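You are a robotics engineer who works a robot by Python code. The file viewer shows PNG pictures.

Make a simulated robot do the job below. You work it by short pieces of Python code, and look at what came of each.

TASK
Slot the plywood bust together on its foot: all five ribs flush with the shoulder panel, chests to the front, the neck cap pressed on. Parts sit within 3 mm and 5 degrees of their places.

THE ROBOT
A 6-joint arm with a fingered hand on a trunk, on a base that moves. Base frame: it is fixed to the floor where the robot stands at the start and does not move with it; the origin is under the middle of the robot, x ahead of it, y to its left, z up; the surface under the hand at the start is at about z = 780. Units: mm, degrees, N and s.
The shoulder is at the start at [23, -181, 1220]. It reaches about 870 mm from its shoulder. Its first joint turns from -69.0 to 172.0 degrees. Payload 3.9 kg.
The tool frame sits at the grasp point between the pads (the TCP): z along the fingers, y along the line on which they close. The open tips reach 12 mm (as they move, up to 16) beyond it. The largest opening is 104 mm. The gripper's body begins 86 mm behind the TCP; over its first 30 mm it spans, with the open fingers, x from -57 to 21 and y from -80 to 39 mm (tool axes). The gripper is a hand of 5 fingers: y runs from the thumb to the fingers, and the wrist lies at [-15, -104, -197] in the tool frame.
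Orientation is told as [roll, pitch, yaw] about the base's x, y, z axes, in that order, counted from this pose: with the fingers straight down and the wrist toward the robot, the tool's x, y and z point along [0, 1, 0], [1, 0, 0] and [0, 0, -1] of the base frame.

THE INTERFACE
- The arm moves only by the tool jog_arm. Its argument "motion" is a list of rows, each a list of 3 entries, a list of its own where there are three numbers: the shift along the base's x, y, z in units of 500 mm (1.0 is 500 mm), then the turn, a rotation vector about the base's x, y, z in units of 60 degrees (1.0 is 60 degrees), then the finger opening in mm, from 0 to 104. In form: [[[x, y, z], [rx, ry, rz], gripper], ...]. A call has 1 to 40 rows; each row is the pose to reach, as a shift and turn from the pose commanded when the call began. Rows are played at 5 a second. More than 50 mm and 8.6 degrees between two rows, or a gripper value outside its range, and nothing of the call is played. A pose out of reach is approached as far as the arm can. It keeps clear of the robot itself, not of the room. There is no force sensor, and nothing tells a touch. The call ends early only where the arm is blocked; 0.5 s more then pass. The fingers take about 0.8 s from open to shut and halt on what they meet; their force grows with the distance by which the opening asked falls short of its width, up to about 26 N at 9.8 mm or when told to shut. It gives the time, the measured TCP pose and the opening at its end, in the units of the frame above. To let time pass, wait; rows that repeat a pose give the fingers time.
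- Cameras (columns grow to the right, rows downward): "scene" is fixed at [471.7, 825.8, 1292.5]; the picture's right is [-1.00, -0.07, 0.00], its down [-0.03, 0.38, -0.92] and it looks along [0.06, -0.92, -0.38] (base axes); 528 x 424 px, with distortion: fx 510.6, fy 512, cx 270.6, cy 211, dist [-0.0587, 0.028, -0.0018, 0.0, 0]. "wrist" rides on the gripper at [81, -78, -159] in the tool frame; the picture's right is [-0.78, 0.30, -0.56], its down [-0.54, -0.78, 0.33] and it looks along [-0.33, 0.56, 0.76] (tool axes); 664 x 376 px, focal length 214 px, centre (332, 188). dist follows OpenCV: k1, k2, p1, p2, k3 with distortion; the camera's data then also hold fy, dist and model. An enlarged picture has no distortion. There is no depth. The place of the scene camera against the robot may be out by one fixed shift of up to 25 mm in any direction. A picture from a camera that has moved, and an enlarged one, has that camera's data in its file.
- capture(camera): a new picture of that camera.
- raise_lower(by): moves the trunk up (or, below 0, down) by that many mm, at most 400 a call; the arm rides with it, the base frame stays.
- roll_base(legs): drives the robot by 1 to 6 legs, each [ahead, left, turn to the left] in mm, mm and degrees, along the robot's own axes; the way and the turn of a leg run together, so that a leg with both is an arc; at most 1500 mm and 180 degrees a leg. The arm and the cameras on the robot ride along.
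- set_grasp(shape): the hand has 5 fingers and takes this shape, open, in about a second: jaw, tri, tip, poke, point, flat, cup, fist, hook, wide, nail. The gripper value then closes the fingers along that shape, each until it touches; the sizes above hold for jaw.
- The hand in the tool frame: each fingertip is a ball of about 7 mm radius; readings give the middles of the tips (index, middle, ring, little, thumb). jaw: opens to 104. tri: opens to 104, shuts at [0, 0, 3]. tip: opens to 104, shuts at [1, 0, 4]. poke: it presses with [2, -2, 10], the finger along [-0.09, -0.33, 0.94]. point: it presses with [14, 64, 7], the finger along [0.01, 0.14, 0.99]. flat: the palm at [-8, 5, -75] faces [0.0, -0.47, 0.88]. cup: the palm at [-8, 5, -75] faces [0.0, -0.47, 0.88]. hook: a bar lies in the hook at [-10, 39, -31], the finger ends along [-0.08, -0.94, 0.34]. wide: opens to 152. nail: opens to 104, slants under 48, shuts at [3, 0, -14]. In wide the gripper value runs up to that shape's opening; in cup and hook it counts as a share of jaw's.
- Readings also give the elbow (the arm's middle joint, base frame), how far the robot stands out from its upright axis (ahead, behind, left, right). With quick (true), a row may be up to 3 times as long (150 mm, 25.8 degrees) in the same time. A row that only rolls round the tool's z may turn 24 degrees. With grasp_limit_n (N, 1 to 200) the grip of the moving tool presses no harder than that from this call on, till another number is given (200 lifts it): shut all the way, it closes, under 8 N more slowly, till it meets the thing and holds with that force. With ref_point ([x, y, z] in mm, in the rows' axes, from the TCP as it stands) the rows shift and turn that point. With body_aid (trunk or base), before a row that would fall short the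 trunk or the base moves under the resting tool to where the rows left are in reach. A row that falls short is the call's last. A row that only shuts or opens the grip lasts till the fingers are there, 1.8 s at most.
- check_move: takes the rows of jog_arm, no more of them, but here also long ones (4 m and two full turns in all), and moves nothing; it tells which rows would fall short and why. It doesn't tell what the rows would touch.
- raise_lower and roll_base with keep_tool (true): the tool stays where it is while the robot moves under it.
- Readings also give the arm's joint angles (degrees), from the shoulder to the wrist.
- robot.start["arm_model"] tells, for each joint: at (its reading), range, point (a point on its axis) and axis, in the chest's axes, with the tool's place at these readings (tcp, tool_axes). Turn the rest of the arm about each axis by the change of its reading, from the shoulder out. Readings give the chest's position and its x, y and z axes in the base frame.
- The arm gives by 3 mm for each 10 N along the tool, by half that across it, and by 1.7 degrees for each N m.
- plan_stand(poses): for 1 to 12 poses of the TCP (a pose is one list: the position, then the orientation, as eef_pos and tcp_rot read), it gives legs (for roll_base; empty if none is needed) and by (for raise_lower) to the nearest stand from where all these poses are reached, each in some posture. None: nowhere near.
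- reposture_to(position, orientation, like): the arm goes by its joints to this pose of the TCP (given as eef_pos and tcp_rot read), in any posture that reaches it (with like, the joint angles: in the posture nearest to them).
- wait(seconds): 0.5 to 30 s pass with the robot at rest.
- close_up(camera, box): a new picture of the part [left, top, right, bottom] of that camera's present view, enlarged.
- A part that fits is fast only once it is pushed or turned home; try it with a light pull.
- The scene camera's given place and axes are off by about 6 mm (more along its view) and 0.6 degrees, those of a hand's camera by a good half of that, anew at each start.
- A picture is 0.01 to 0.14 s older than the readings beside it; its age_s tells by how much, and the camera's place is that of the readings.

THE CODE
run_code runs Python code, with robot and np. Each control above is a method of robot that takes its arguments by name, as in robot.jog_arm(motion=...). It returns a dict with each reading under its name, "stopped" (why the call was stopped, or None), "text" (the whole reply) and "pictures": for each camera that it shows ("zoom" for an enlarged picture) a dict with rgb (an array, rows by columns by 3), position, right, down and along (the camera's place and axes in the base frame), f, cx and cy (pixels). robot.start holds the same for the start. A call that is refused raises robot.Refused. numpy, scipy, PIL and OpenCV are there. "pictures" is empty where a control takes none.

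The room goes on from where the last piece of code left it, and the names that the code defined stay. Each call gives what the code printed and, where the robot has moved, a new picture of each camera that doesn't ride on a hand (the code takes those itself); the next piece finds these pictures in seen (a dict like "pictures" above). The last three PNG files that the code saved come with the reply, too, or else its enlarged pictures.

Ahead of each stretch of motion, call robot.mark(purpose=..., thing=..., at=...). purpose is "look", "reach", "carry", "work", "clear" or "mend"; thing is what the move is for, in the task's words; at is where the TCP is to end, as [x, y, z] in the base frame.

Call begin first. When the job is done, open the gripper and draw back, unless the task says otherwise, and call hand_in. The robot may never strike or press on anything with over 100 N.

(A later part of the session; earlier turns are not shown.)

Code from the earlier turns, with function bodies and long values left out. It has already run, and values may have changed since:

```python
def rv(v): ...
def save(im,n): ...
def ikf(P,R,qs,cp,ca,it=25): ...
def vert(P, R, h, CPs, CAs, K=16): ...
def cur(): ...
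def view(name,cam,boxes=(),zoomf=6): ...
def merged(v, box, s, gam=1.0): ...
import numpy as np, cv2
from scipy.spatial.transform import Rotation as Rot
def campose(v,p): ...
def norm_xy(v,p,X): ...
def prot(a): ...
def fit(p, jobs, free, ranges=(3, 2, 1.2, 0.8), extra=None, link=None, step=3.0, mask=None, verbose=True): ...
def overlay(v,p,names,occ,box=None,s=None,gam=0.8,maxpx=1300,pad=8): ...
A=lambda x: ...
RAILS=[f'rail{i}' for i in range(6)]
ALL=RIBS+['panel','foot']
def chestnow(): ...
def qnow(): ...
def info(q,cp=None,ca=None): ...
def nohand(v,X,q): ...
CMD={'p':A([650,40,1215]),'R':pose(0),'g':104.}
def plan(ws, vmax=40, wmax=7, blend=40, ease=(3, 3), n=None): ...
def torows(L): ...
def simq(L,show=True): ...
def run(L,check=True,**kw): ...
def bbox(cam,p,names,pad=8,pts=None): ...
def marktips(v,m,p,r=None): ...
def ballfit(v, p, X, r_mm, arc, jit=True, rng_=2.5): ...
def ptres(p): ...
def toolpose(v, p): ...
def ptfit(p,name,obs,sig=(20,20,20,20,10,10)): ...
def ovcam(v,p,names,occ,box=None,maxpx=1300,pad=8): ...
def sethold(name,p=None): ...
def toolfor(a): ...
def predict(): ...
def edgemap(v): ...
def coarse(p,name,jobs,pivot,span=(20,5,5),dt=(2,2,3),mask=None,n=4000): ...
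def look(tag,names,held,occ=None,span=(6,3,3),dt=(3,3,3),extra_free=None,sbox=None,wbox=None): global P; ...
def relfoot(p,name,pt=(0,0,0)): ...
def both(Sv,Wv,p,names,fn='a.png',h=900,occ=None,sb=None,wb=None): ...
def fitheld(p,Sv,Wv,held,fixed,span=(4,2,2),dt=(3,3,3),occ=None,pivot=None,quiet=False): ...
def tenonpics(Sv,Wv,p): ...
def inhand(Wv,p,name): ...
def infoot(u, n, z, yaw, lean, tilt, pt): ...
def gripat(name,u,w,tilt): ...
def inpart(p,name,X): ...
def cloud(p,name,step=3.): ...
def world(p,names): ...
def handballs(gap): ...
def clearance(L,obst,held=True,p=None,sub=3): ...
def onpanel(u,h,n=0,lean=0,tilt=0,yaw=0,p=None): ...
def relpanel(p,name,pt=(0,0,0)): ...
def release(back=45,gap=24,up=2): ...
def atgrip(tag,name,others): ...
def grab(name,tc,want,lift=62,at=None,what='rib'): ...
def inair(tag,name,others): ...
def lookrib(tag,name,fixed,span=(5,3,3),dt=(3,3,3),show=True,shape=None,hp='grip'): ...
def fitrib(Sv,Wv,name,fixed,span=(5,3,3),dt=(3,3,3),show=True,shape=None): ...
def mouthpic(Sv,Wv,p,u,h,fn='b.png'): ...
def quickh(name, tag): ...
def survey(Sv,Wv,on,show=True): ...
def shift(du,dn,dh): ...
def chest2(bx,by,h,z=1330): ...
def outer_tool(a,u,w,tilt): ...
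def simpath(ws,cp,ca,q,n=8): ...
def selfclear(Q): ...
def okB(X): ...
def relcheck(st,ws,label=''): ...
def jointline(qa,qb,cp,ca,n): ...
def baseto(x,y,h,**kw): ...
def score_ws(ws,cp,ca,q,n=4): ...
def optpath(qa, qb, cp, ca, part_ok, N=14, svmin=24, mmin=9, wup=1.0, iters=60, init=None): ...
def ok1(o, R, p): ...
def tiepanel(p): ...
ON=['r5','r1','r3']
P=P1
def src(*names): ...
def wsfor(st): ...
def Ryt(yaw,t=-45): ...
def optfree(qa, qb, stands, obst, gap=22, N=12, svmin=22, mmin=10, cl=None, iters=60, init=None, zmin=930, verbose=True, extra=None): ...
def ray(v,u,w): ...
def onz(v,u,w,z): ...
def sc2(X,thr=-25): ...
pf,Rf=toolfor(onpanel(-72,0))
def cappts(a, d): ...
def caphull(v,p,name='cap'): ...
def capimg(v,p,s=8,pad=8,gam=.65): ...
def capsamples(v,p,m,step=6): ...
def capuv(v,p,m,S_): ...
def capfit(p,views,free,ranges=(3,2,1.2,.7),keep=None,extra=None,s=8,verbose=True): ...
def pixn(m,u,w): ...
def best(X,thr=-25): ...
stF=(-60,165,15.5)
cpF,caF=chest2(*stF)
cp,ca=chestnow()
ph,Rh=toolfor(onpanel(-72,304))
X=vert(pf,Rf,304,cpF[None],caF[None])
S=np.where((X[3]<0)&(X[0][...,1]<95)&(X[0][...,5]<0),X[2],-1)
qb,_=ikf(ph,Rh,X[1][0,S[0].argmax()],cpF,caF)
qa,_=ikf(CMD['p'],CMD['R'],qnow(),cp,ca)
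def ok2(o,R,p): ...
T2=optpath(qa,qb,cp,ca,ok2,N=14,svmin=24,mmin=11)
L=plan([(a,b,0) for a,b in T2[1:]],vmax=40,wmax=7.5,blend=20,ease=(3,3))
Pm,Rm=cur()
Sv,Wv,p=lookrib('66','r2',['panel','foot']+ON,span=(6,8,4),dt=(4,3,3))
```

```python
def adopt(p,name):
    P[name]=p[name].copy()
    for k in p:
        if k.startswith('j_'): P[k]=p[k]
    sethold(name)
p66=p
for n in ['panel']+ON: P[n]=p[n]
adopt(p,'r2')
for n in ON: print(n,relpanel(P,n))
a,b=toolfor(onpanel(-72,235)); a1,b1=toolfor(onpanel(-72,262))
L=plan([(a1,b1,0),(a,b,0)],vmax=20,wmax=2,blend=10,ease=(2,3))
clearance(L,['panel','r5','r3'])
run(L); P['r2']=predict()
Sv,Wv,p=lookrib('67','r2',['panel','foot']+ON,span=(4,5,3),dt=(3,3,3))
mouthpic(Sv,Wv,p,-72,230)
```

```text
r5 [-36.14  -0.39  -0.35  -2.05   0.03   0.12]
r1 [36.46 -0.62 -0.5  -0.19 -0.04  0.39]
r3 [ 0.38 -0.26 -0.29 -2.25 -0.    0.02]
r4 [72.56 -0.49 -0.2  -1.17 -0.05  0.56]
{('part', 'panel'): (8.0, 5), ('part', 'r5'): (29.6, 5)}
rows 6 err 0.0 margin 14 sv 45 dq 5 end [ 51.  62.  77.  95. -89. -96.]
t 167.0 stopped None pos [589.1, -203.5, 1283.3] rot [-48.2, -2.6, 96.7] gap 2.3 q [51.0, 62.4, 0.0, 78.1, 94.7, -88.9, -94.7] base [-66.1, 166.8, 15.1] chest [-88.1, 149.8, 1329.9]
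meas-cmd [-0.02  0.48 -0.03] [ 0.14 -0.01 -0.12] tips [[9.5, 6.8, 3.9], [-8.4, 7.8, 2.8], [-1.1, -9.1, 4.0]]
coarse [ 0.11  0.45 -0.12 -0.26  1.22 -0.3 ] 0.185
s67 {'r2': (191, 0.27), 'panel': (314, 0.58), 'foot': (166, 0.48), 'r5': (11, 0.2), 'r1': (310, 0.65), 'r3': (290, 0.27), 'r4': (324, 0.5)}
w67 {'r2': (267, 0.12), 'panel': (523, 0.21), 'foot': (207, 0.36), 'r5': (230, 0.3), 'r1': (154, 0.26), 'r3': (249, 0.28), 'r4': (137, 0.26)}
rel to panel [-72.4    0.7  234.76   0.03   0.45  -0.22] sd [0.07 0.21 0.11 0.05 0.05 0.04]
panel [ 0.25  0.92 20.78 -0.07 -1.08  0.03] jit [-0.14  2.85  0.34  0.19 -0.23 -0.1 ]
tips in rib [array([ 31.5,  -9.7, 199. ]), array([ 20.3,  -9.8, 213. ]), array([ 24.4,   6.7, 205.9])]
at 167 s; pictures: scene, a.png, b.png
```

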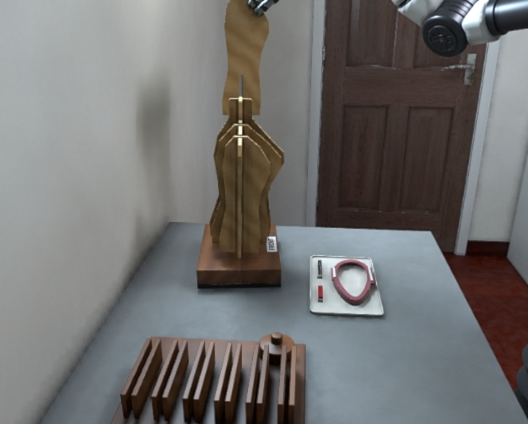

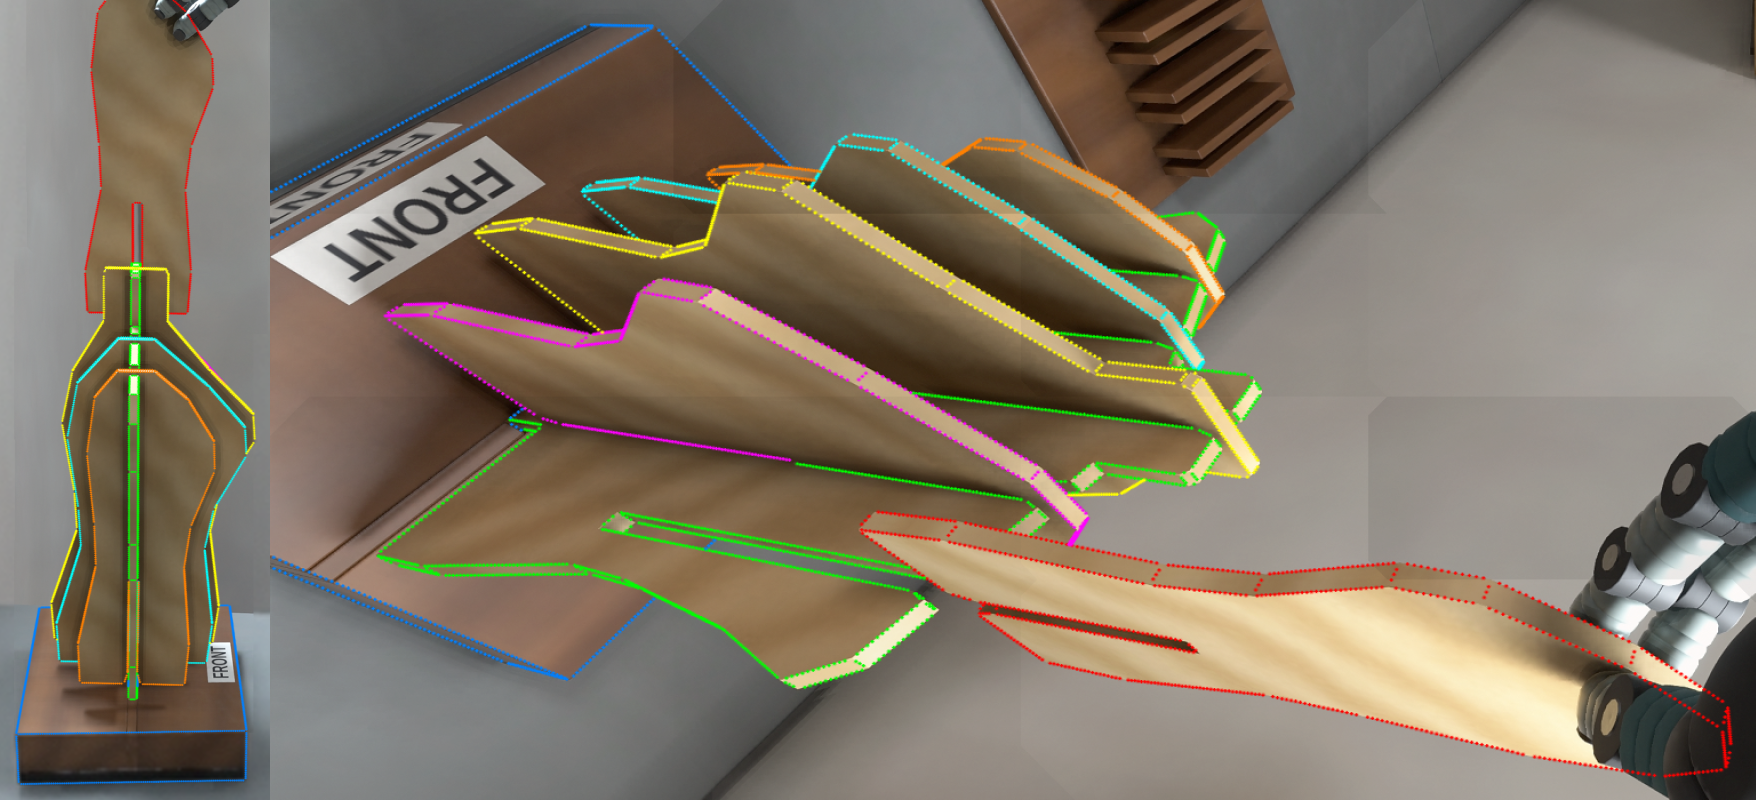

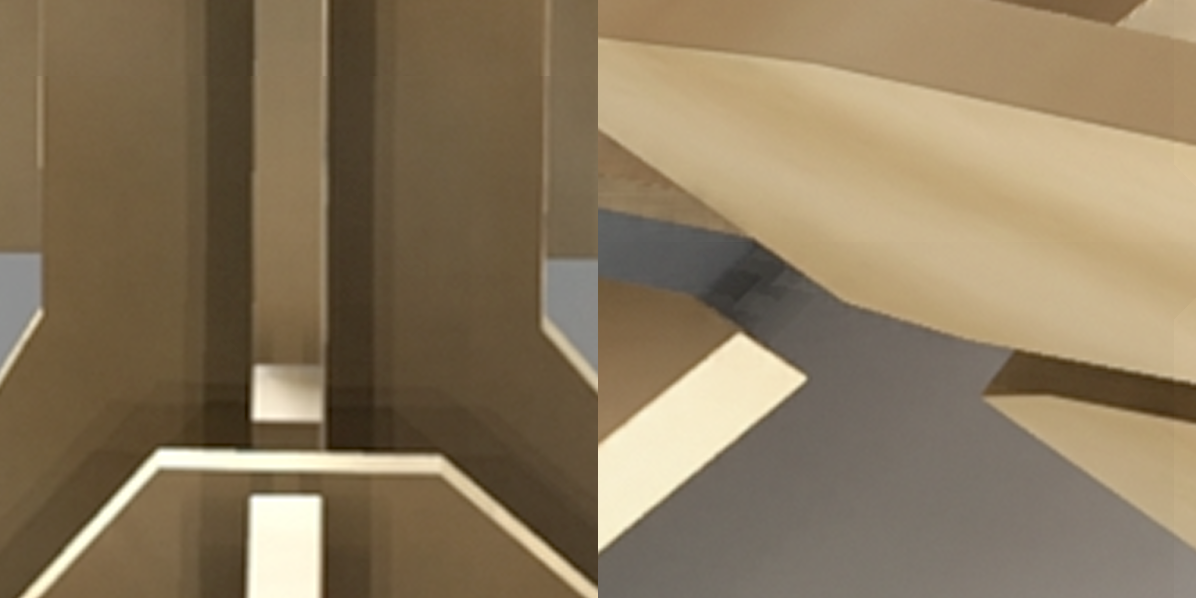

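```python
adopt(p,'r2')
a,b=toolfor(onpanel(-72,215))
run(plan([(a,b,0)],n=3,ease=(1,1))); P['r2']=predict()
d=quickh('r2','68'); print(d)
if abs(d)<2:
    a,b=toolfor(onpanel(-72,155))
    run(plan([(a,b,0)],vmax=18,ease=(2,2))); P['r2']=predict()
    Sv,Wv,p=lookrib('69','r2',['panel','foot']+ON,span=(4,5,3),dt=(3,3,3))
    print('slot end',relpanel(p,'r2',(0,0,80)))
```

```text
rows 3 err 0.0 margin 27 sv 44 dq 2 end [ 47.  64.  78.  98. -85. -97.]
t 168.1 stopped None pos [589.0, -203.6, 1263.8] rot [-48.6, -3.0, 96.9] gap 1.9 q [46.0, 64.4, 0.0, 78.8, 98.1, -84.7, -96.6] base [-66.1, 166.8, 15.1] chest [-88.3, 149.8, 1329.9]
meas-cmd [-0.48  1.15  0.27] [ 0.15 -0.2   0.11] tips [[9.5, 6.8, 3.9], [-8.4, 7.8, 2.8], [0.2, -9.5, 3.0]]
coarse [-0.26 -0.07  0.35 -0.68 -0.1  -1.13] 0.101
seen [-71.91  -0.56 214.15  -0.23  -0.09   0.34] expected [-72.   0. 215.   0.   0.   0.]
-0.8515690876710096
rows 6 err 0.0 margin 30 sv 43 dq 3 end [  36.   66.   79.  102.  -77. -103.]
t 169.7 stopped None pos [590.0, -205.4, 1201.9] rot [-48.6, -3.0, 96.9] gap 1.9 q [34.7, 66.7, 0.0, 79.8, 103.2, -75.9, -102.1] base [-66.1, 166.8, 15.1] chest [-88.2, 149.8, 1329.9]
meas-cmd [-0.68 -0.84 -1.64] [ 0.15 -0.2   0.11] tips [[9.5, 6.8, 3.9], [-8.4, 7.8, 2.8], [0.2, -9.5, 3.0]]
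coarse [-0.25 -1.15  0.26 -0.53  0.11  0.82] 0.194
s69 {'r2': (141, 0.26), 'panel': (314, 0.6), 'foot': (166, 0.37), 'r5': (11, 0.14), 'r1': (306, 0.7), 'r3': (294, 0.28), 'r4': (323, 0.56)}
w69 {'r2': (247, 0.23), 'panel': (469, 0.23), 'foot': (251, 0.34), 'r5': (214, 0.22), 'r1': (159, 0.28), 'r3': (239, 0.24), 'r4': (123, 0.25)}
rel to panel [-67.93  -0.39 155.68  -0.34  -1.14   0.18] sd [0.13 0.16 0.09 0.06 0.05 0.05]
panel [ 0.29  0.88 20.69 -0.04 -1.1  -0.04] jit [ 2.17  2.03  0.97  0.35 -0.24  0.08]
tips in rib [array([ 30.2,  -8.4, 197.8]), array([ 19. ,  -9. , 211.8]), array([ 24.5,   8.1, 204.7])]
slot end [-69.52  -0.12 235.66  -0.34  -1.14   0.18]
at 170 s; pictures: scene, a.png
```

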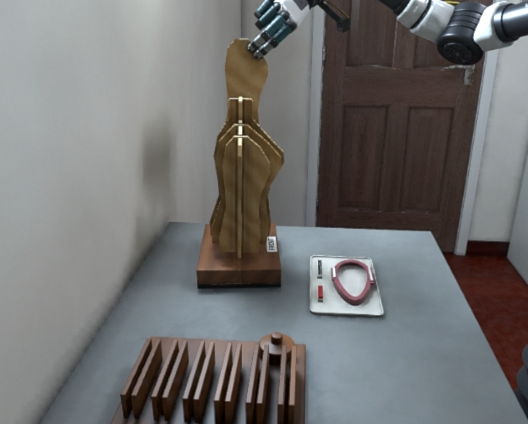

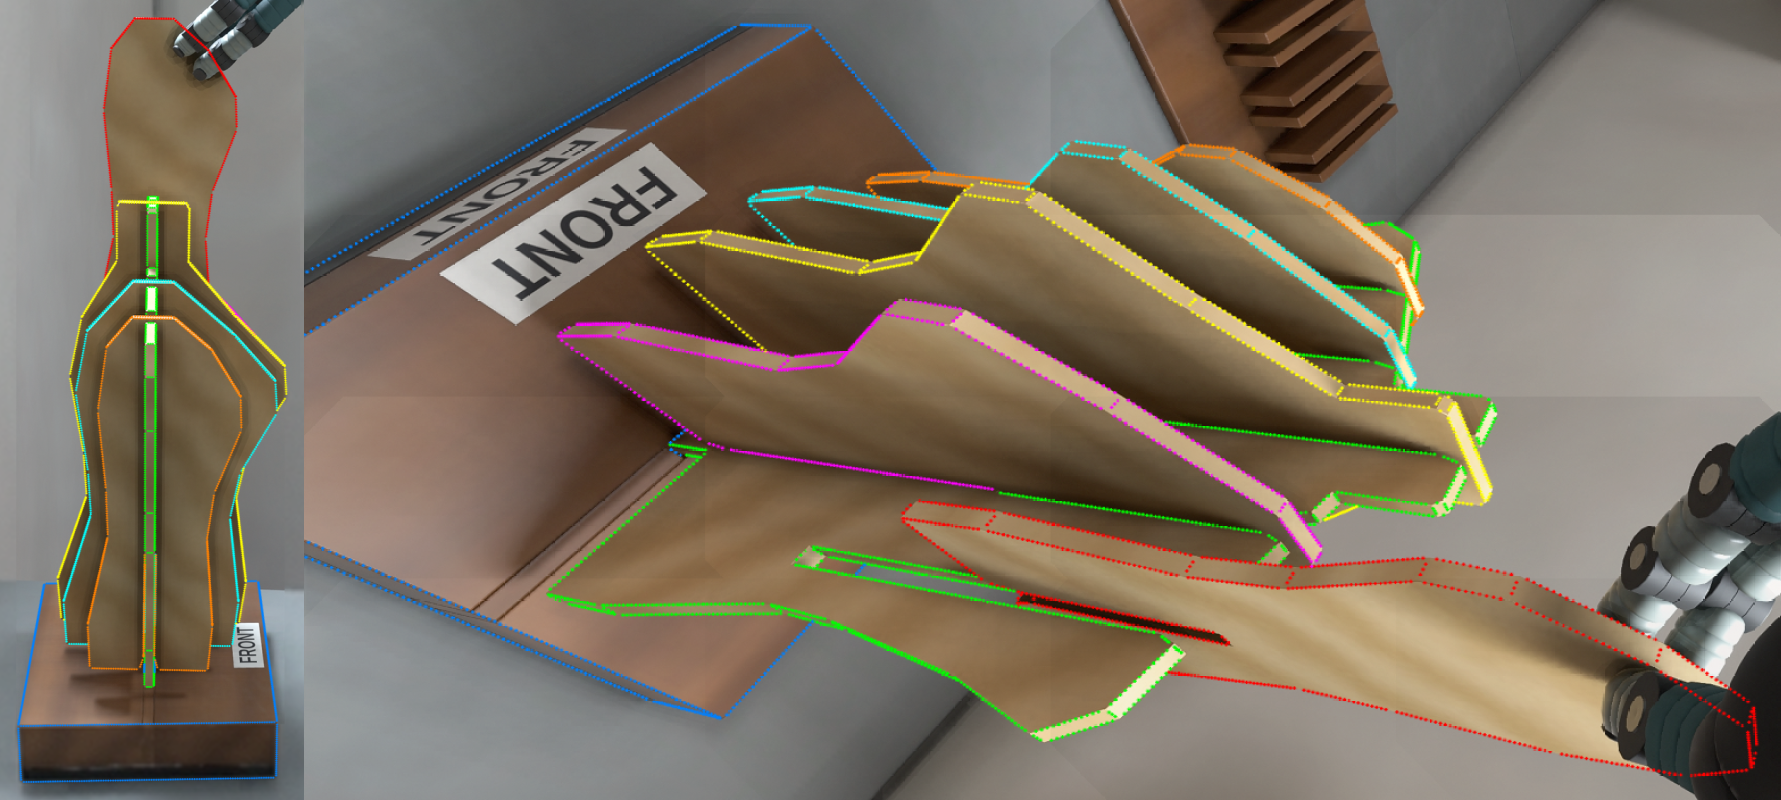

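```python
adopt(p,'r2')
a0,b0=toolfor(onpanel(-72,152.5)); a,b=toolfor(onpanel(-72,137))
run([(a0,b0,0)]+[(a0*(1-s)+a*s,b,0) for s in (.3,.7,1)]); P['r2']=predict()
d=quickh('r2','70'); print(d)
if abs(d)<2.5:
    a,b=toolfor(onpanel(-72,88))
    run(plan([(a,b,0)],vmax=18,ease=(2,2))); P['r2']=predict()
    Sv,Wv,p=lookrib('71','r2',['panel','foot']+ON,span=(3,3,3),dt=(3,3,3))
    print('slot end',relpanel(p,'r2',(0,0,80)))
```

```text
rows 4 err 0.0 margin 38 sv 44 dq 2 end [  33.   65.   79.  102.  -76. -104.]
t 171.2 stopped None pos [590.5, -202.8, 1185.6] rot [-48.3, -1.9, 96.9] gap 2.6 q [32.1, 66.5, 0.0, 80.6, 102.7, -74.1, -103.2] base [-66.1, 166.8, 15.1] chest [-88.2, 149.8, 1329.9]
meas-cmd [-0.72  1.06  0.34] [ 0.3  -0.08 -0.13] tips [[9.5, 6.8, 3.9], [-8.4, 7.8, 2.8], [-0.4, -9.0, 3.3]]
coarse [-0.27  0.19  0.19 -0.84  0.21 -0.75] 0.108
seen [-72.56  -0.02 136.74  -0.26   0.09   0.27] expected [-72.  -0. 137.   0.   0.   0.]
-0.26018345481324445
rows 5 err 0.0 margin 40 sv 44 dq 2 end [  28.   64.   78.  103.  -71. -109.]
t 172.5 stopped None pos [592.5, -204.0, 1135.6] rot [-48.3, -1.9, 96.9] gap 2.6 q [27.3, 64.7, 0.0, 78.7, 103.4, -70.4, -108.4] base [-66.1, 166.8, 15.1] chest [-88.3, 149.8, 1329.9]
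meas-cmd [ 0.3  -0.3  -0.67] [ 0.3  -0.08 -0.13] tips [[9.5, 6.8, 3.9], [-8.4, 7.8, 2.8], [-0.4, -9.0, 3.3]]
coarse [ 0.09  0.45 -0.32  1.01  0.83  0.41] 0.276
s71 {'r2': (108, 0.37), 'panel': (314, 0.58), 'foot': (166, 0.37), 'r5': (11, 0.07), 'r1': (310, 0.67), 'r3': (298, 0.3), 'r4': (321, 0.51)}
w71 {'r2': (191, 0.32), 'panel': (327, 0.27), 'foot': (299, 0.31), 'r5': (236, 0.3), 'r1': (158, 0.28), 'r3': (178, 0.22), 'r4': (116, 0.24)}
rel to panel [-72.81  -0.13  88.37   0.12   0.4   -0.23] sd [0.21 0.14 0.09 0.08 0.05 0.07]
panel [ 0.32  0.92 20.72 -0.06 -1.1  -0.05] jit [ 1.18  2.69  0.07  0.4  -0.19  0.06]
tips in rib [array([ 31. ,  -9.7, 197.7]), array([ 19.7, -10.1, 211.7]), array([ 24.8,   6.4, 204.7])]
slot end [-72.26  -0.45 168.37   0.12   0.4   -0.23]
at 173 s; pictures: scene, a.png
```

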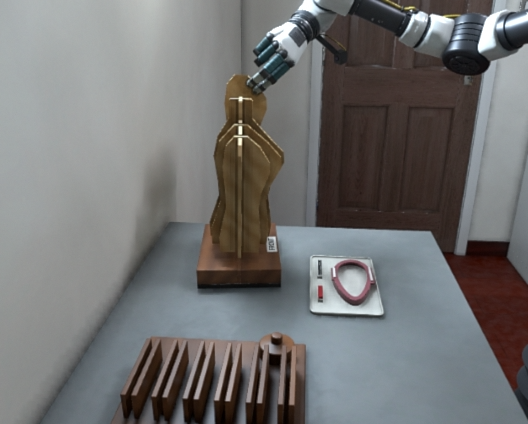

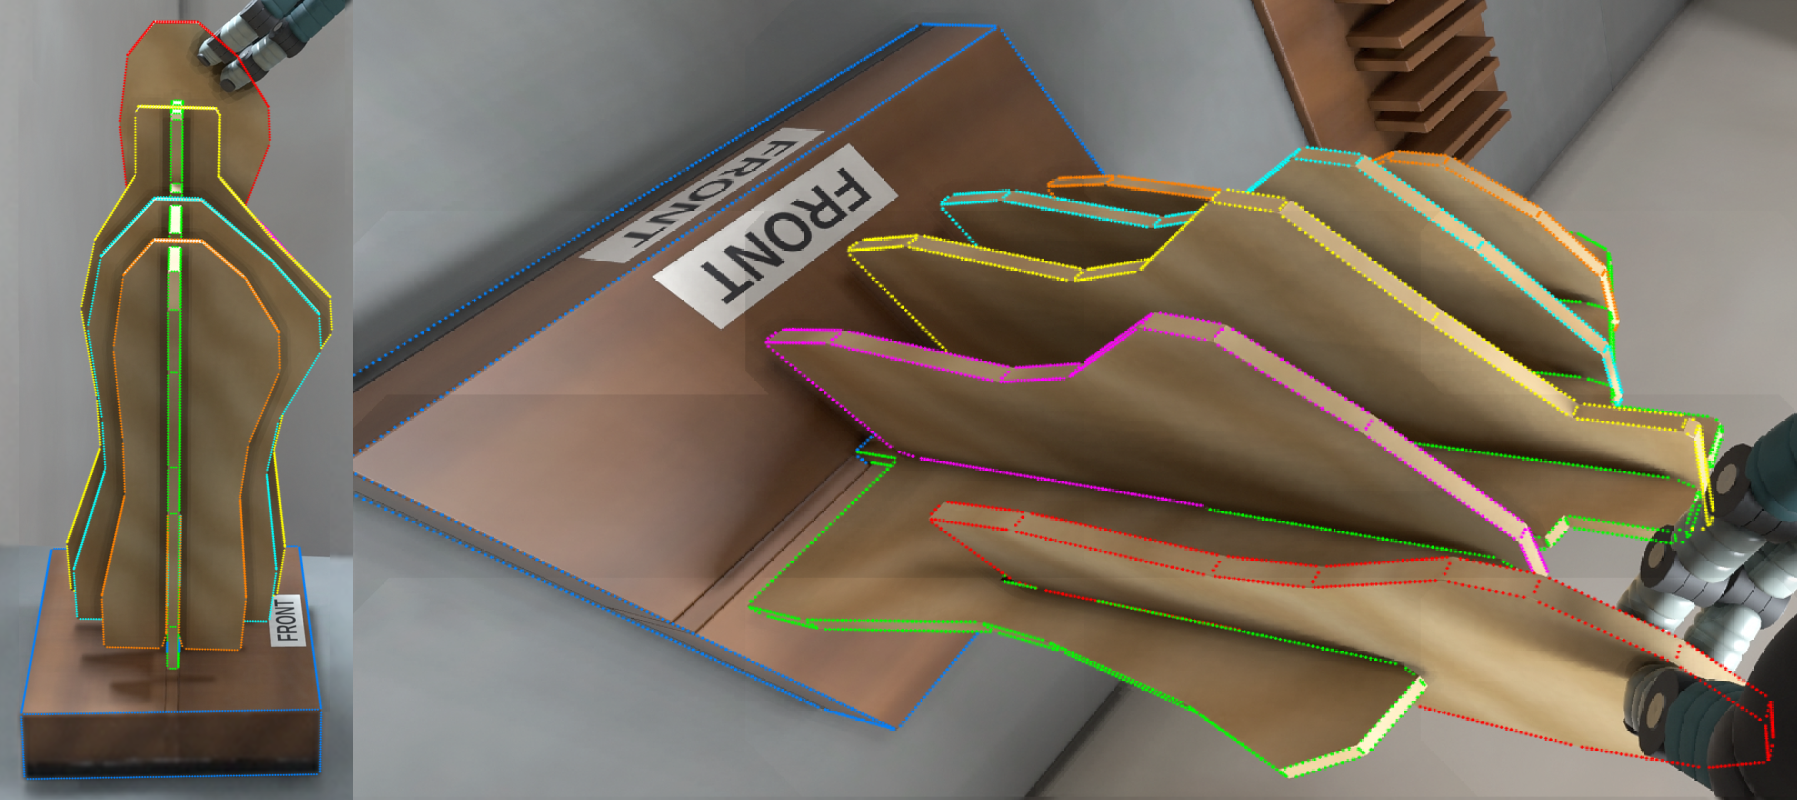

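```python
adopt(p,'r2')
a,b=toolfor(onpanel(-72,68))
run(plan([(a,b,0)],n=3,ease=(1,1))); P['r2']=predict()
d=quickh('r2','72'); print(d)
Wd=world(P,['r5','r3','panel'])
for h in (30,20,16,13,10,7,4,0):
    a,b=toolfor(onpanel(-72,h)); a=a+[0.1,1,0.4]; o=[]
    for g in (6,12,16):
        B=handballs(g); Bw=B[:,:3]@b.T+a; dd=Wd['r5'].query(Bw)[0]-B[:,3]; o.append((round(dd.min(),1),int(dd.argmin())))
    print(h,o,{n:round(float((t.query(Bw)[0]-B[:,3]).min()),1) for n,t in Wd.items()})
Sv=view('s73','scene',[(225,55,325,135)]); Wv=view('w73','wrist',[(270,130,440,290)]); Wv['hp']='grip'
ms=merged(Sv,(225,55,325,135),10,.7); mw=merged(Wv,(270,130,440,290),5,.7)
B=handballs(6)
ims=[]
for v,m in ((Sv,ms),(Wv,mw)):
    im=m['rgb'].copy(); pp=dict(P); pp['j_w73']=P['j_w71']; tp,tR=toolpose(Wv,pp); Bw=B[:,:3]@tR.T+tp; C,_=campose(v,pp)
    for X,r in zip(Bw[:24],B[:24,3]):
        u=norm_xy(v,pp,X)*m['f']+[m['cx'],m['cy']]; cv2.circle(im,(int(u[0]),int(u[1])),int(r*m['f']/np.linalg.norm(X-C)),(255,0,0),1)
    ims.append(im[:798])
save(np.hstack(ims),'a.png')
```

```text
rows 3 err 0.0 margin 44 sv 47 dq 1 end [  26.   64.   77.  104.  -69. -111.]
t 173.5 stopped None pos [591.7, -202.4, 1116.4] rot [-48.3, -1.9, 96.9] gap 2.6 q [25.1, 64.1, 0.0, 78.3, 103.8, -68.7, -110.2] base [-66.1, 166.8, 15.1] chest [-88.2, 149.7, 1329.9]
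meas-cmd [0.04 1.34 0.4 ] [-0.01  0.1   0.04] tips [[9.5, 6.8, 3.9], [-8.4, 7.8, 2.8], [-0.4, -9.0, 3.3]]
coarse [-0.22  0.04  0.35 -0.25 -0.17 -0.66] 0.126
seen [-72.38  -0.9   67.53  -0.21  -0.02   0.32] expected [-72.   0.  68.   0.   0.   0.]
-0.47265547912770955
30 [(np.float64(13.1), 14), (np.float64(11.1), 2), (np.float64(9.9), 2)] {'r5': 9.9, 'r3': 30.6, 'panel': 12.7}
20 [(np.float64(7.3), 15), (np.float64(5.8), 15), (np.float64(4.7), 14)] {'r5': 4.7, 'r3': 30.6, 'panel': 10.4}
16 [(np.float64(5.0), 15), (np.float64(3.3), 15), (np.float64(2.3), 15)] {'r5': 2.3, 'r3': 29.5, 'panel': 10.4}
13 [(np.float64(3.7), 15), (np.float64(1.6), 15), (np.float64(0.4), 15)] {'r5': 0.4, 'r3': 28.7, 'panel': 10.4}
10 [(np.float64(2.6), 15), (np.float64(0.2), 15), (np.float64(-1.2), 15)] {'r5': -1.2, 'r3': 28.0, 'panel': 10.4}
7 [(np.float64(1.9), 15), (np.float64(-0.7), 15), (np.float64(-2.4), 15)] {'r5': -2.4, 'r3': 27.1, 'panel': 10.4}
4 [(np.float64(1.2), 17), (np.float64(-0.9), 15), (np.float64(-2.7), 15)] {'r5': -2.7, 'r3': 26.1, 'panel': 10.4}
0 [(np.float64(-1.0), 17), (np.float64(-2.6), 17), (np.float64(-3.3), 17)] {'r5': -3.3, 'r3': 25.0, 'panel': 10.4}
at 173 s; pictures: scene, a.png
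```

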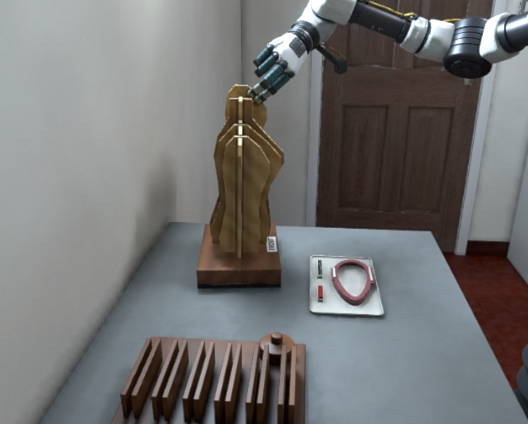

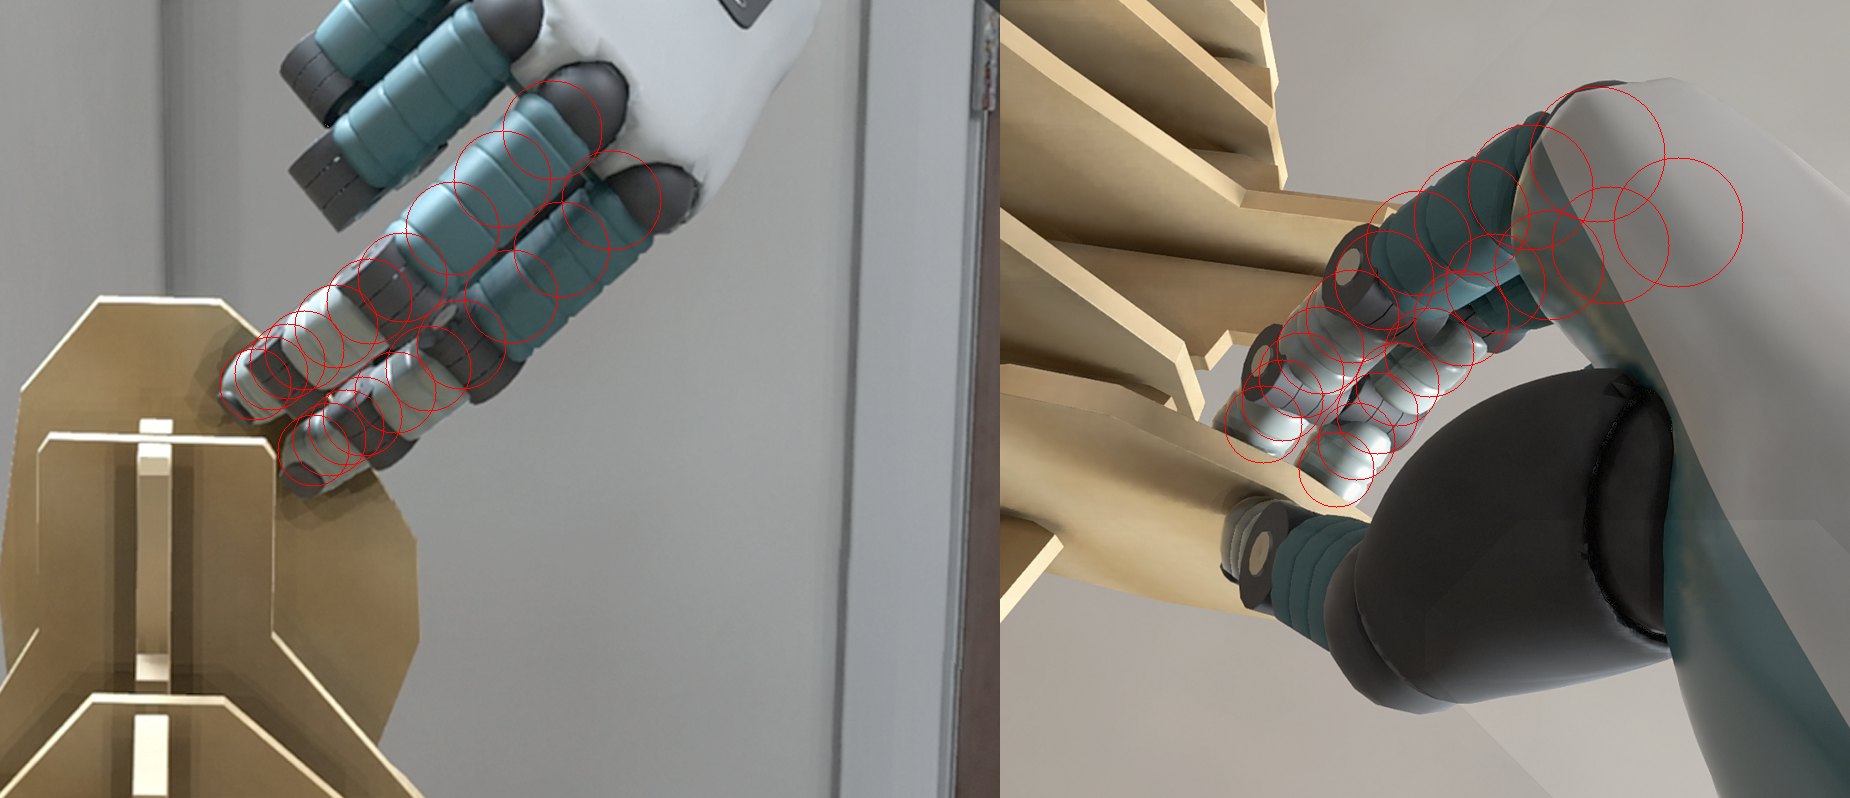

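```python
a,b=toolfor(onpanel(-72.3,14))
run(plan([(a,b,0)],vmax=18,ease=(2,2))); P['r2']=predict()
Sv,Wv,p=lookrib('74','r2',['panel','foot']+ON,span=(2,2,3),dt=(2,2,3),show=False)
Wv2=view('w75','wrist',[(290,140,400,270)]); Wv2['hp']='grip'; Sv2=view('s75','scene',[(225,75,305,155)])
ms=merged(Sv2,(225,75,305,155),11,.7); mw=merged(Wv2,(290,140,400,270),7,.7)
save(np.hstack([ms['rgb'][:878],mw['rgb'][:878]]),'a.png')
```

```text
rows 6 err 0.0 margin 46 sv 48 dq 2 end [  23.   60.   73.  103.  -68. -117.]
t 175.7 stopped None pos [594.5, -202.3, 1062.6] rot [-48.3, -1.8, 96.8] gap 2.5 q [23.2, 60.0, 0.0, 74.1, 102.4, -67.3, -116.2] base [-66.1, 166.8, 15.1] chest [-88.3, 149.8, 1329.9]
meas-cmd [1.72 1.56 0.59] [-0.11  0.09 -0.06] tips [[9.2, 5.8, 3.9], [-8.4, 7.8, 2.8], [-0.1, -9.7, 3.1]]
coarse [ 0.11  0.36 -0.29  1.66  1.32  0.06] 0.182
s74 {'r2': (12, 0.62), 'panel': (310, 0.58), 'foot': (162, 0.36), 'r5': (12, 0.25), 'r1': (317, 0.61), 'r3': (299, 0.3), 'r4': (325, 0.52)}
w74 {'r2': (166, 0.22), 'panel': (204, 0.22), 'foot': (327, 0.32), 'r5': (189, 0.2), 'r1': (136, 0.23), 'r3': (150, 0.2), 'r4': (85, 0.18)}
rel to panel [-72.47  -0.43  13.51   0.32   0.49  -0.57] sd [0.23 0.14 0.17 0.15 0.06 0.09]
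panel [ 0.42  1.   20.74 -0.08 -1.13 -0.04] jit [ 1.08  1.89 -0.53  0.26 -0.21  0.13]
tips in rib [array([ 31.6,  -8.5, 198.7]), array([ 20.6,  -9.9, 212.6]), array([ 26.1,   7.3, 205.5])]
at 176 s; pictures: scene, a.png
```

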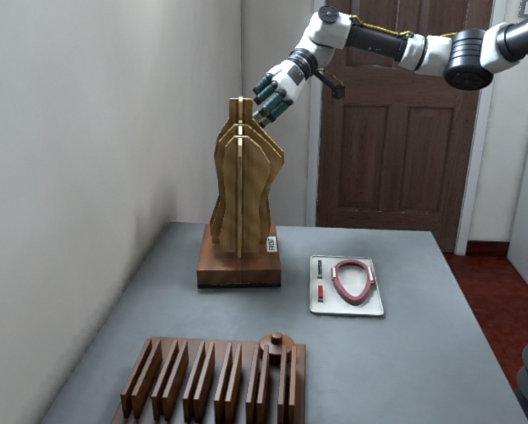

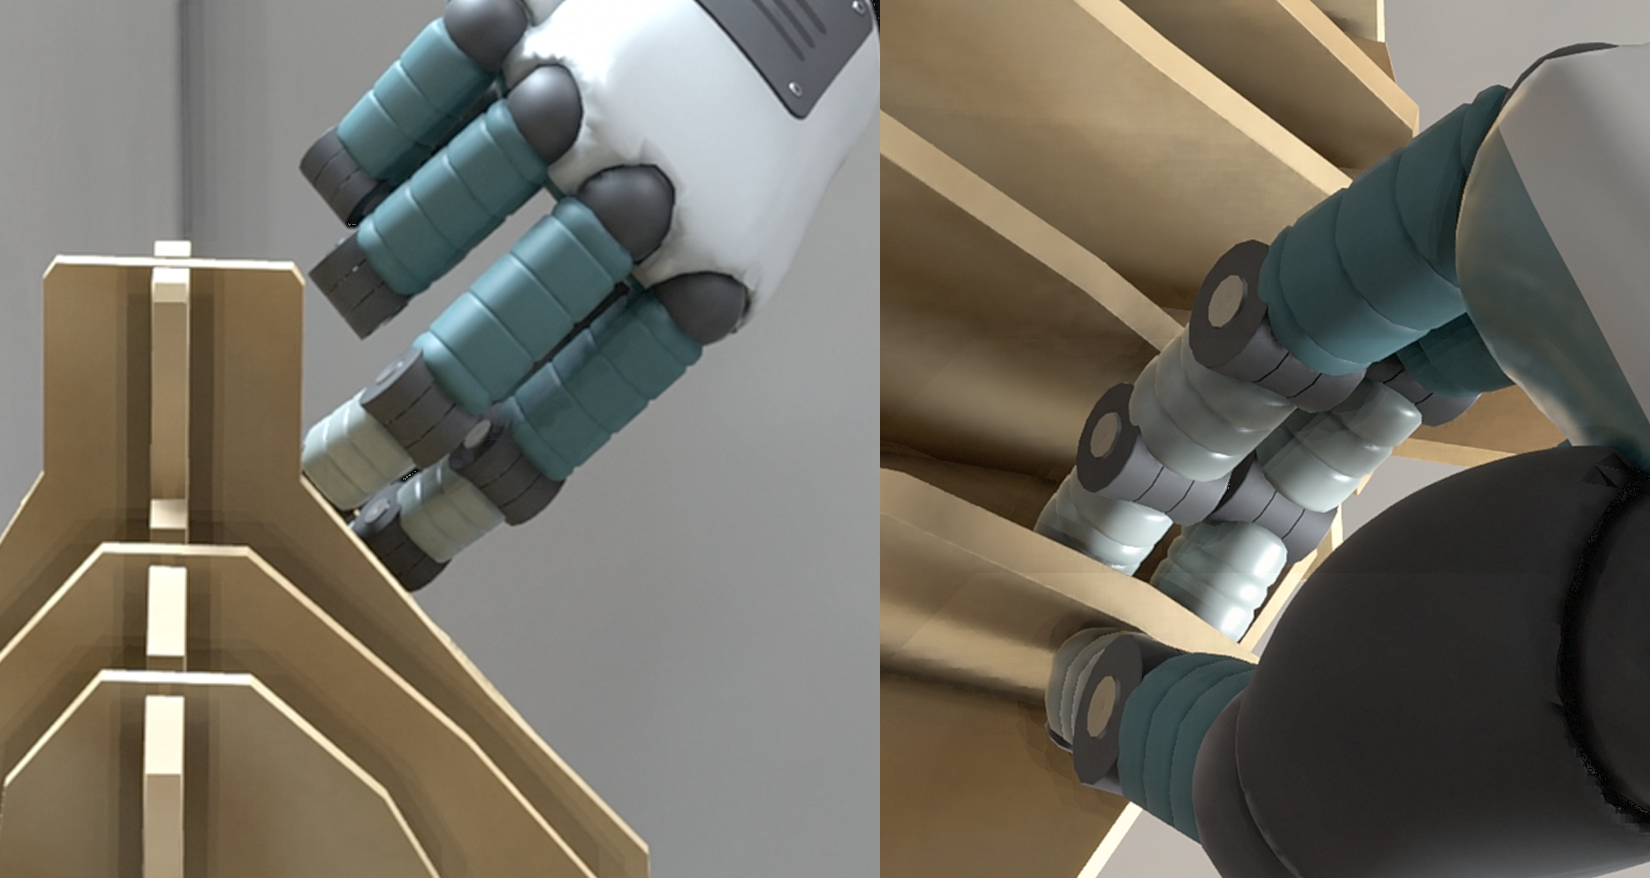

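```python
adopt(p,'r2'); pp=dict(P); pp['j_w75']=P['j_w74']
C,Rm=campose(Wv2,pp); tp,tR=toolpose(Wv2,pp)
Ct=tR.T@(C-tp); print('cam in tool',Ct)
J={}
for nm,(u,w) in dict(dip=(225,433),pip=(347,299),dip_out=(205,425),pip_out=(316,285)).items():
    d=tR.T@Rm@np.r_[pixn(mw,u,w),1]
    print(nm,[(Ct+d*(x-Ct[0])/d[0]).round(1) for x in (15,17,19,21)])
# the same joints in the scene picture (their backs)
Cs,Rs=campose(Sv2,pp); Cst=tR.T@(Cs-tp)
for nm,(u,w) in dict(idip=(400,553),ipip=(510,478),mpip=(425,412),idipcap=(378,518),ipipcap=(481,438),mpipcap=(388,374)).items():
    d=tR.T@Rs@np.r_[pixn(ms,u,w),1]
    print(nm,[(Cst+d*(y-Cst[1])/d[1]).round(1) for y in (18,26,34,40)])
print('tool in r5',inpart(pp,'r5',tp),prot(pp['r5']).T@tR)
```

```text
cam in tool [  79.68  -79.03 -159.36]
dip [array([15. , 17.3, -1.9]), array([17. , 14.4, -6.8]), array([ 19. ,  11.4, -11.7]), array([ 21. ,   8.4, -16.5])]
pip [array([ 15. ,  30.2, -23.3]), array([ 17. ,  26.8, -27.5]), array([ 19. ,  23.4, -31.7]), array([ 21. ,  20.1, -35.9])]
dip_out [array([15. , 21.4,  5.8]), array([17. , 18.3,  0.6]), array([19. , 15.2, -4.5]), array([21. , 12.1, -9.6])]
pip_out [array([ 15. ,  37.5, -12.8]), array([ 17. ,  33.9, -17.4]), array([ 19. ,  30.3, -21.9]), array([ 21. ,  26.7, -26.4])]
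idip [array([12.3, 18. , -9.4]), array([ 11. ,  26. , -10.3]), array([  9.7,  34. , -11.1]), array([  8.8,  40. , -11.7])]
ipip [array([ 15.3,  18. , -33.4]), array([ 14.,  26., -34.]), array([ 12.7,  34. , -34.6]), array([ 11.7,  40. , -35.1])]
mpip [array([ -3.8,  18. , -29.7]), array([ -5. ,  26. , -30.4]), array([ -6.1,  34. , -31.1]), array([ -7. ,  40. , -31.6])]
idipcap [array([  4.8,  18. , -10.7]), array([  3.6,  26. , -11.5]), array([  2.4,  34. , -12.3]), array([  1.5,  40. , -12.9])]
ipipcap [array([  6.4,  18. , -34.2]), array([  5.2,  26. , -34.8]), array([  3.9,  34. , -35.5]), array([  3. ,  40. , -35.9])]
mpipcap [array([-13.4,  18. , -29.2]), array([-14.4,  26. , -29.9]), array([-15.5,  34. , -30.6]), array([-16.3,  40. , -31.1])]
tool in r5 [ 24.86  33.73 221.83] [[ 0.68  0.04 -0.73]
 [-0.   -1.   -0.05]
 [-0.73  0.04 -0.68]]
at 176 s; pictures: none, as the robot has not moved
```

```python
robot.mark(purpose='work',thing='last outer rib',at=[float(x) for x in shift(-.4,0,-15)[0]])
run([shift(-.2,0,-6),shift(-.4,0,-12),shift(-.4,0,-15)]); P['r2']=onpanel(-72.3,0)
Sv,Wv,p=lookrib('76','r2',['panel','foot']+ON,span=(2,2,3),dt=(2,2,3))
for n in ON: print(n,relpanel(p,n))
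```

```text
rows 3 err 0.0 margin 47 sv 51 dq 2 end [  23.   58.   71.  102.  -68. -119.]
t 176.6 stopped None pos [593.8, -203.4, 1047.7] rot [-48.3, -2.0, 96.8] gap 2.5 q [23.0, 58.7, 0.0, 72.3, 102.1, -67.2, -118.3] base [-66.1, 166.8, 15.1] chest [-88.3, 149.9, 1329.9]
meas-cmd [0.68 0.81 0.69] [ 0.09  0.11 -0.06] tips [[9.2, 5.8, 3.9], [-8.4, 7.8, 2.8], [-0.6, -8.7, 2.6]]
code32:23: RuntimeWarning: Mean of empty slice.
  c+=np.minimum(D[w,u],cap).mean()/cap
numpy/_core/_methods.py:144: RuntimeWarning: invalid value encountered in divide
  ret = ret.dtype.type(ret / rcount)
coarse [ 1.34 -2.01  2.41 -0.11 -1.57 -2.11] nan
s76 {'panel': (310, 0.57), 'foot': (161, 0.34), 'r5': (8, 0.19), 'r1': (293, 0.53), 'r3': (302, 0.34), 'r4': (324, 0.53)}
w76 {'r2': (147, 0.3), 'panel': (186, 0.18), 'foot': (328, 0.3), 'r5': (176, 0.17), 'r1': (127, 0.3), 'r3': (140, 0.25), 'r4': (87, 0.19)}
rel to panel [-71.1   -1.98   0.15   1.06  -0.32   0.51] sd [0.69 0.46 0.83 0.26 0.18 0.35]
panel [ 0.43  1.   20.74 -0.09 -1.12 -0.08] jit [ 0.48  2.44 -0.7   0.31 -0.19 -0.03]
tips in rib [array([ 30.8,  -9.7, 197.6]), array([ 19.5, -11. , 211.2]), array([ 25.4,   5.2, 205.2])]
r5 [-35.88  -0.29  -0.18  -5.08   0.04   0.14]
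r1 [36.52 -0.63 -0.53  0.15  0.19  0.4 ]
r3 [ 0.37 -0.37 -0.38 -2.18 -0.    0.12]
r4 [72.51 -0.53 -0.29 -1.32  0.03  0.57]
at 177 s; pictures: scene, a.png
```

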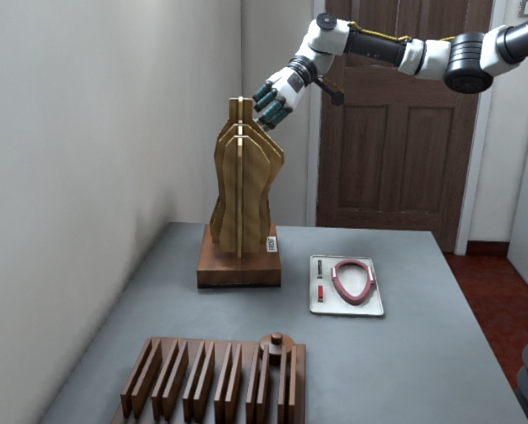

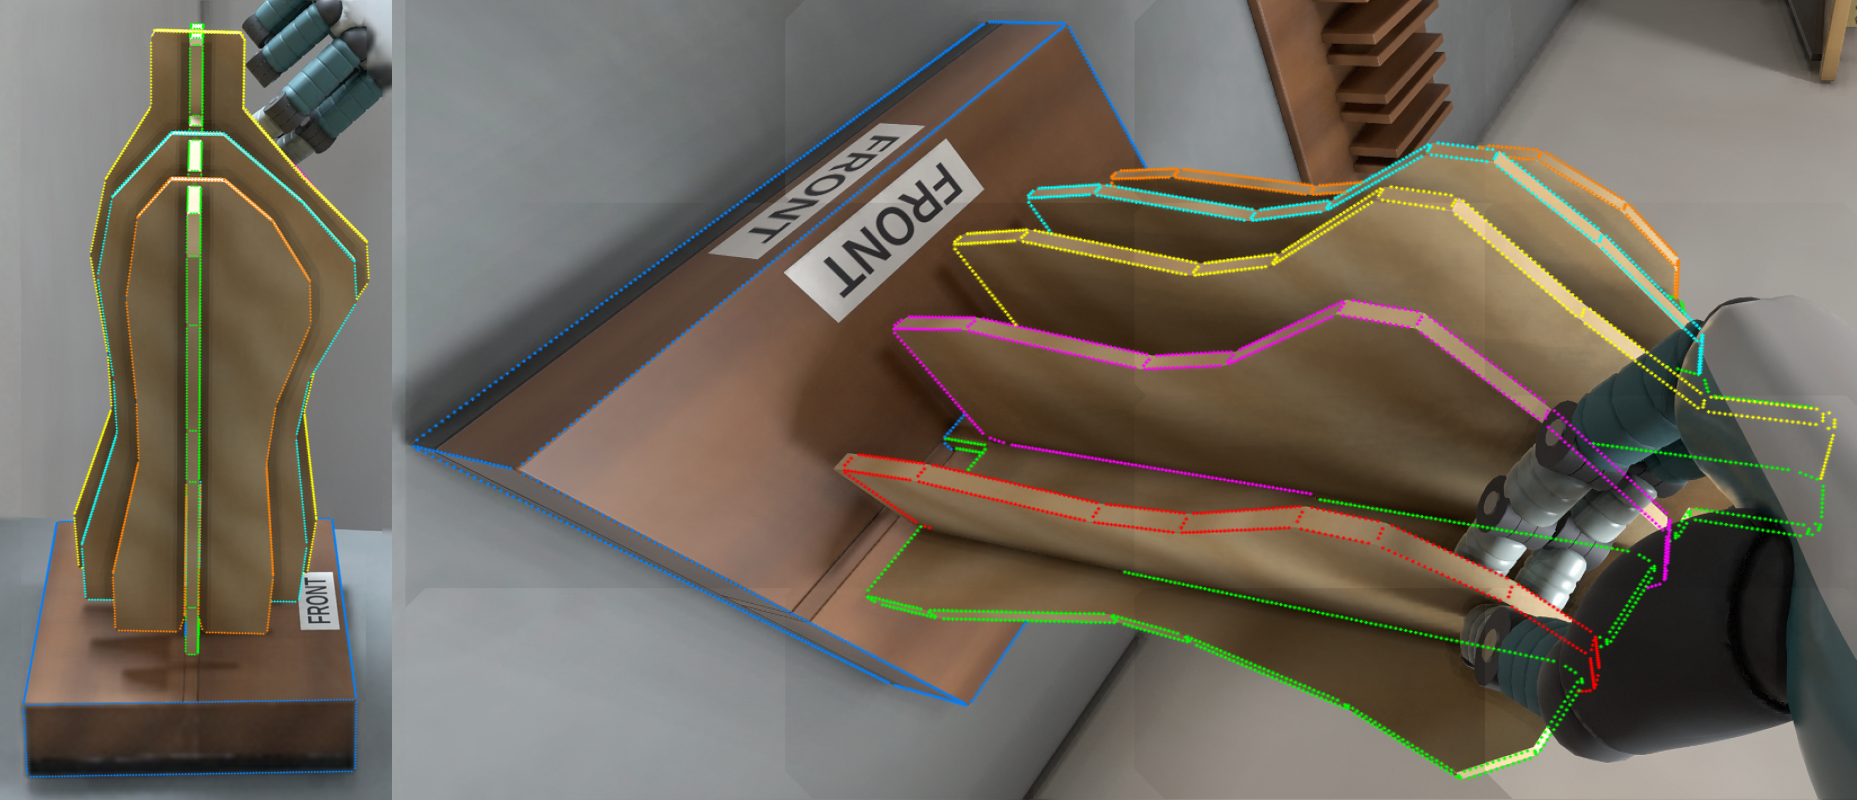

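```python
Sv76,Wv76=Sv,Wv
q=dict(p); q['r2']=onpanel(-72.3,0,p=p); jn='j_w76'; occ=ALL+RAILS
fr={'r2':[.7,.7,2,2,.5,.5],jn:(A([2,2,2,.2,.2,.2]),np.zeros(6)),'r5':[.2,.2,.2,2,.3,.4]}
q,sd=fit(q,[(Sv,['panel','foot']+ON,occ),(Wv,['r2','panel','foot']+ON,occ)],fr,ranges=(3,2,1,.7),mask=nohand)
print(relpanel(q,'r2'),sd['r2'],relpanel(q,'r5'),sd['r5'])
save(overlay(Wv,q,['r2','panel','r5'],occ,pad=6,maxpx=1500),'a.png')
a=q['panel']; X=a[:3]+prot(a)@[-75,10,5]; c=norm_xy(Wv,q,X)*Wv['full']['f']+[332,188]
Wz=view('w77','wrist',[(c[0]-25,c[1]-25,c[0]+25,c[1]+25)])
save(merged(Wz,(c[0]-25,c[1]-25,c[0]+25,c[1]+25),14,.7)['rgb'],'b.png')
```

```text
s76 {'panel': (310, 0.57), 'foot': (161, 0.34), 'r5': (8, 0.25), 'r1': (299, 0.54), 'r3': (302, 0.34), 'r4': (325, 0.53)}
w76 {'r2': (179, 0.2), 'panel': (185, 0.19), 'foot': (328, 0.3), 'r5': (177, 0.13), 'r1': (127, 0.32), 'r3': (140, 0.25), 'r4': (88, 0.19)}
[-72.2   -0.01  -0.6    0.82   0.06  -0.34] [0.35 0.18 0.53 0.13 0.09 0.17] [-35.83  -0.28  -0.19  -5.06   0.01   0.14] [0.11 0.09 0.11 0.1  0.06 0.04]
at 177 s; pictures: a.png, b.png
```

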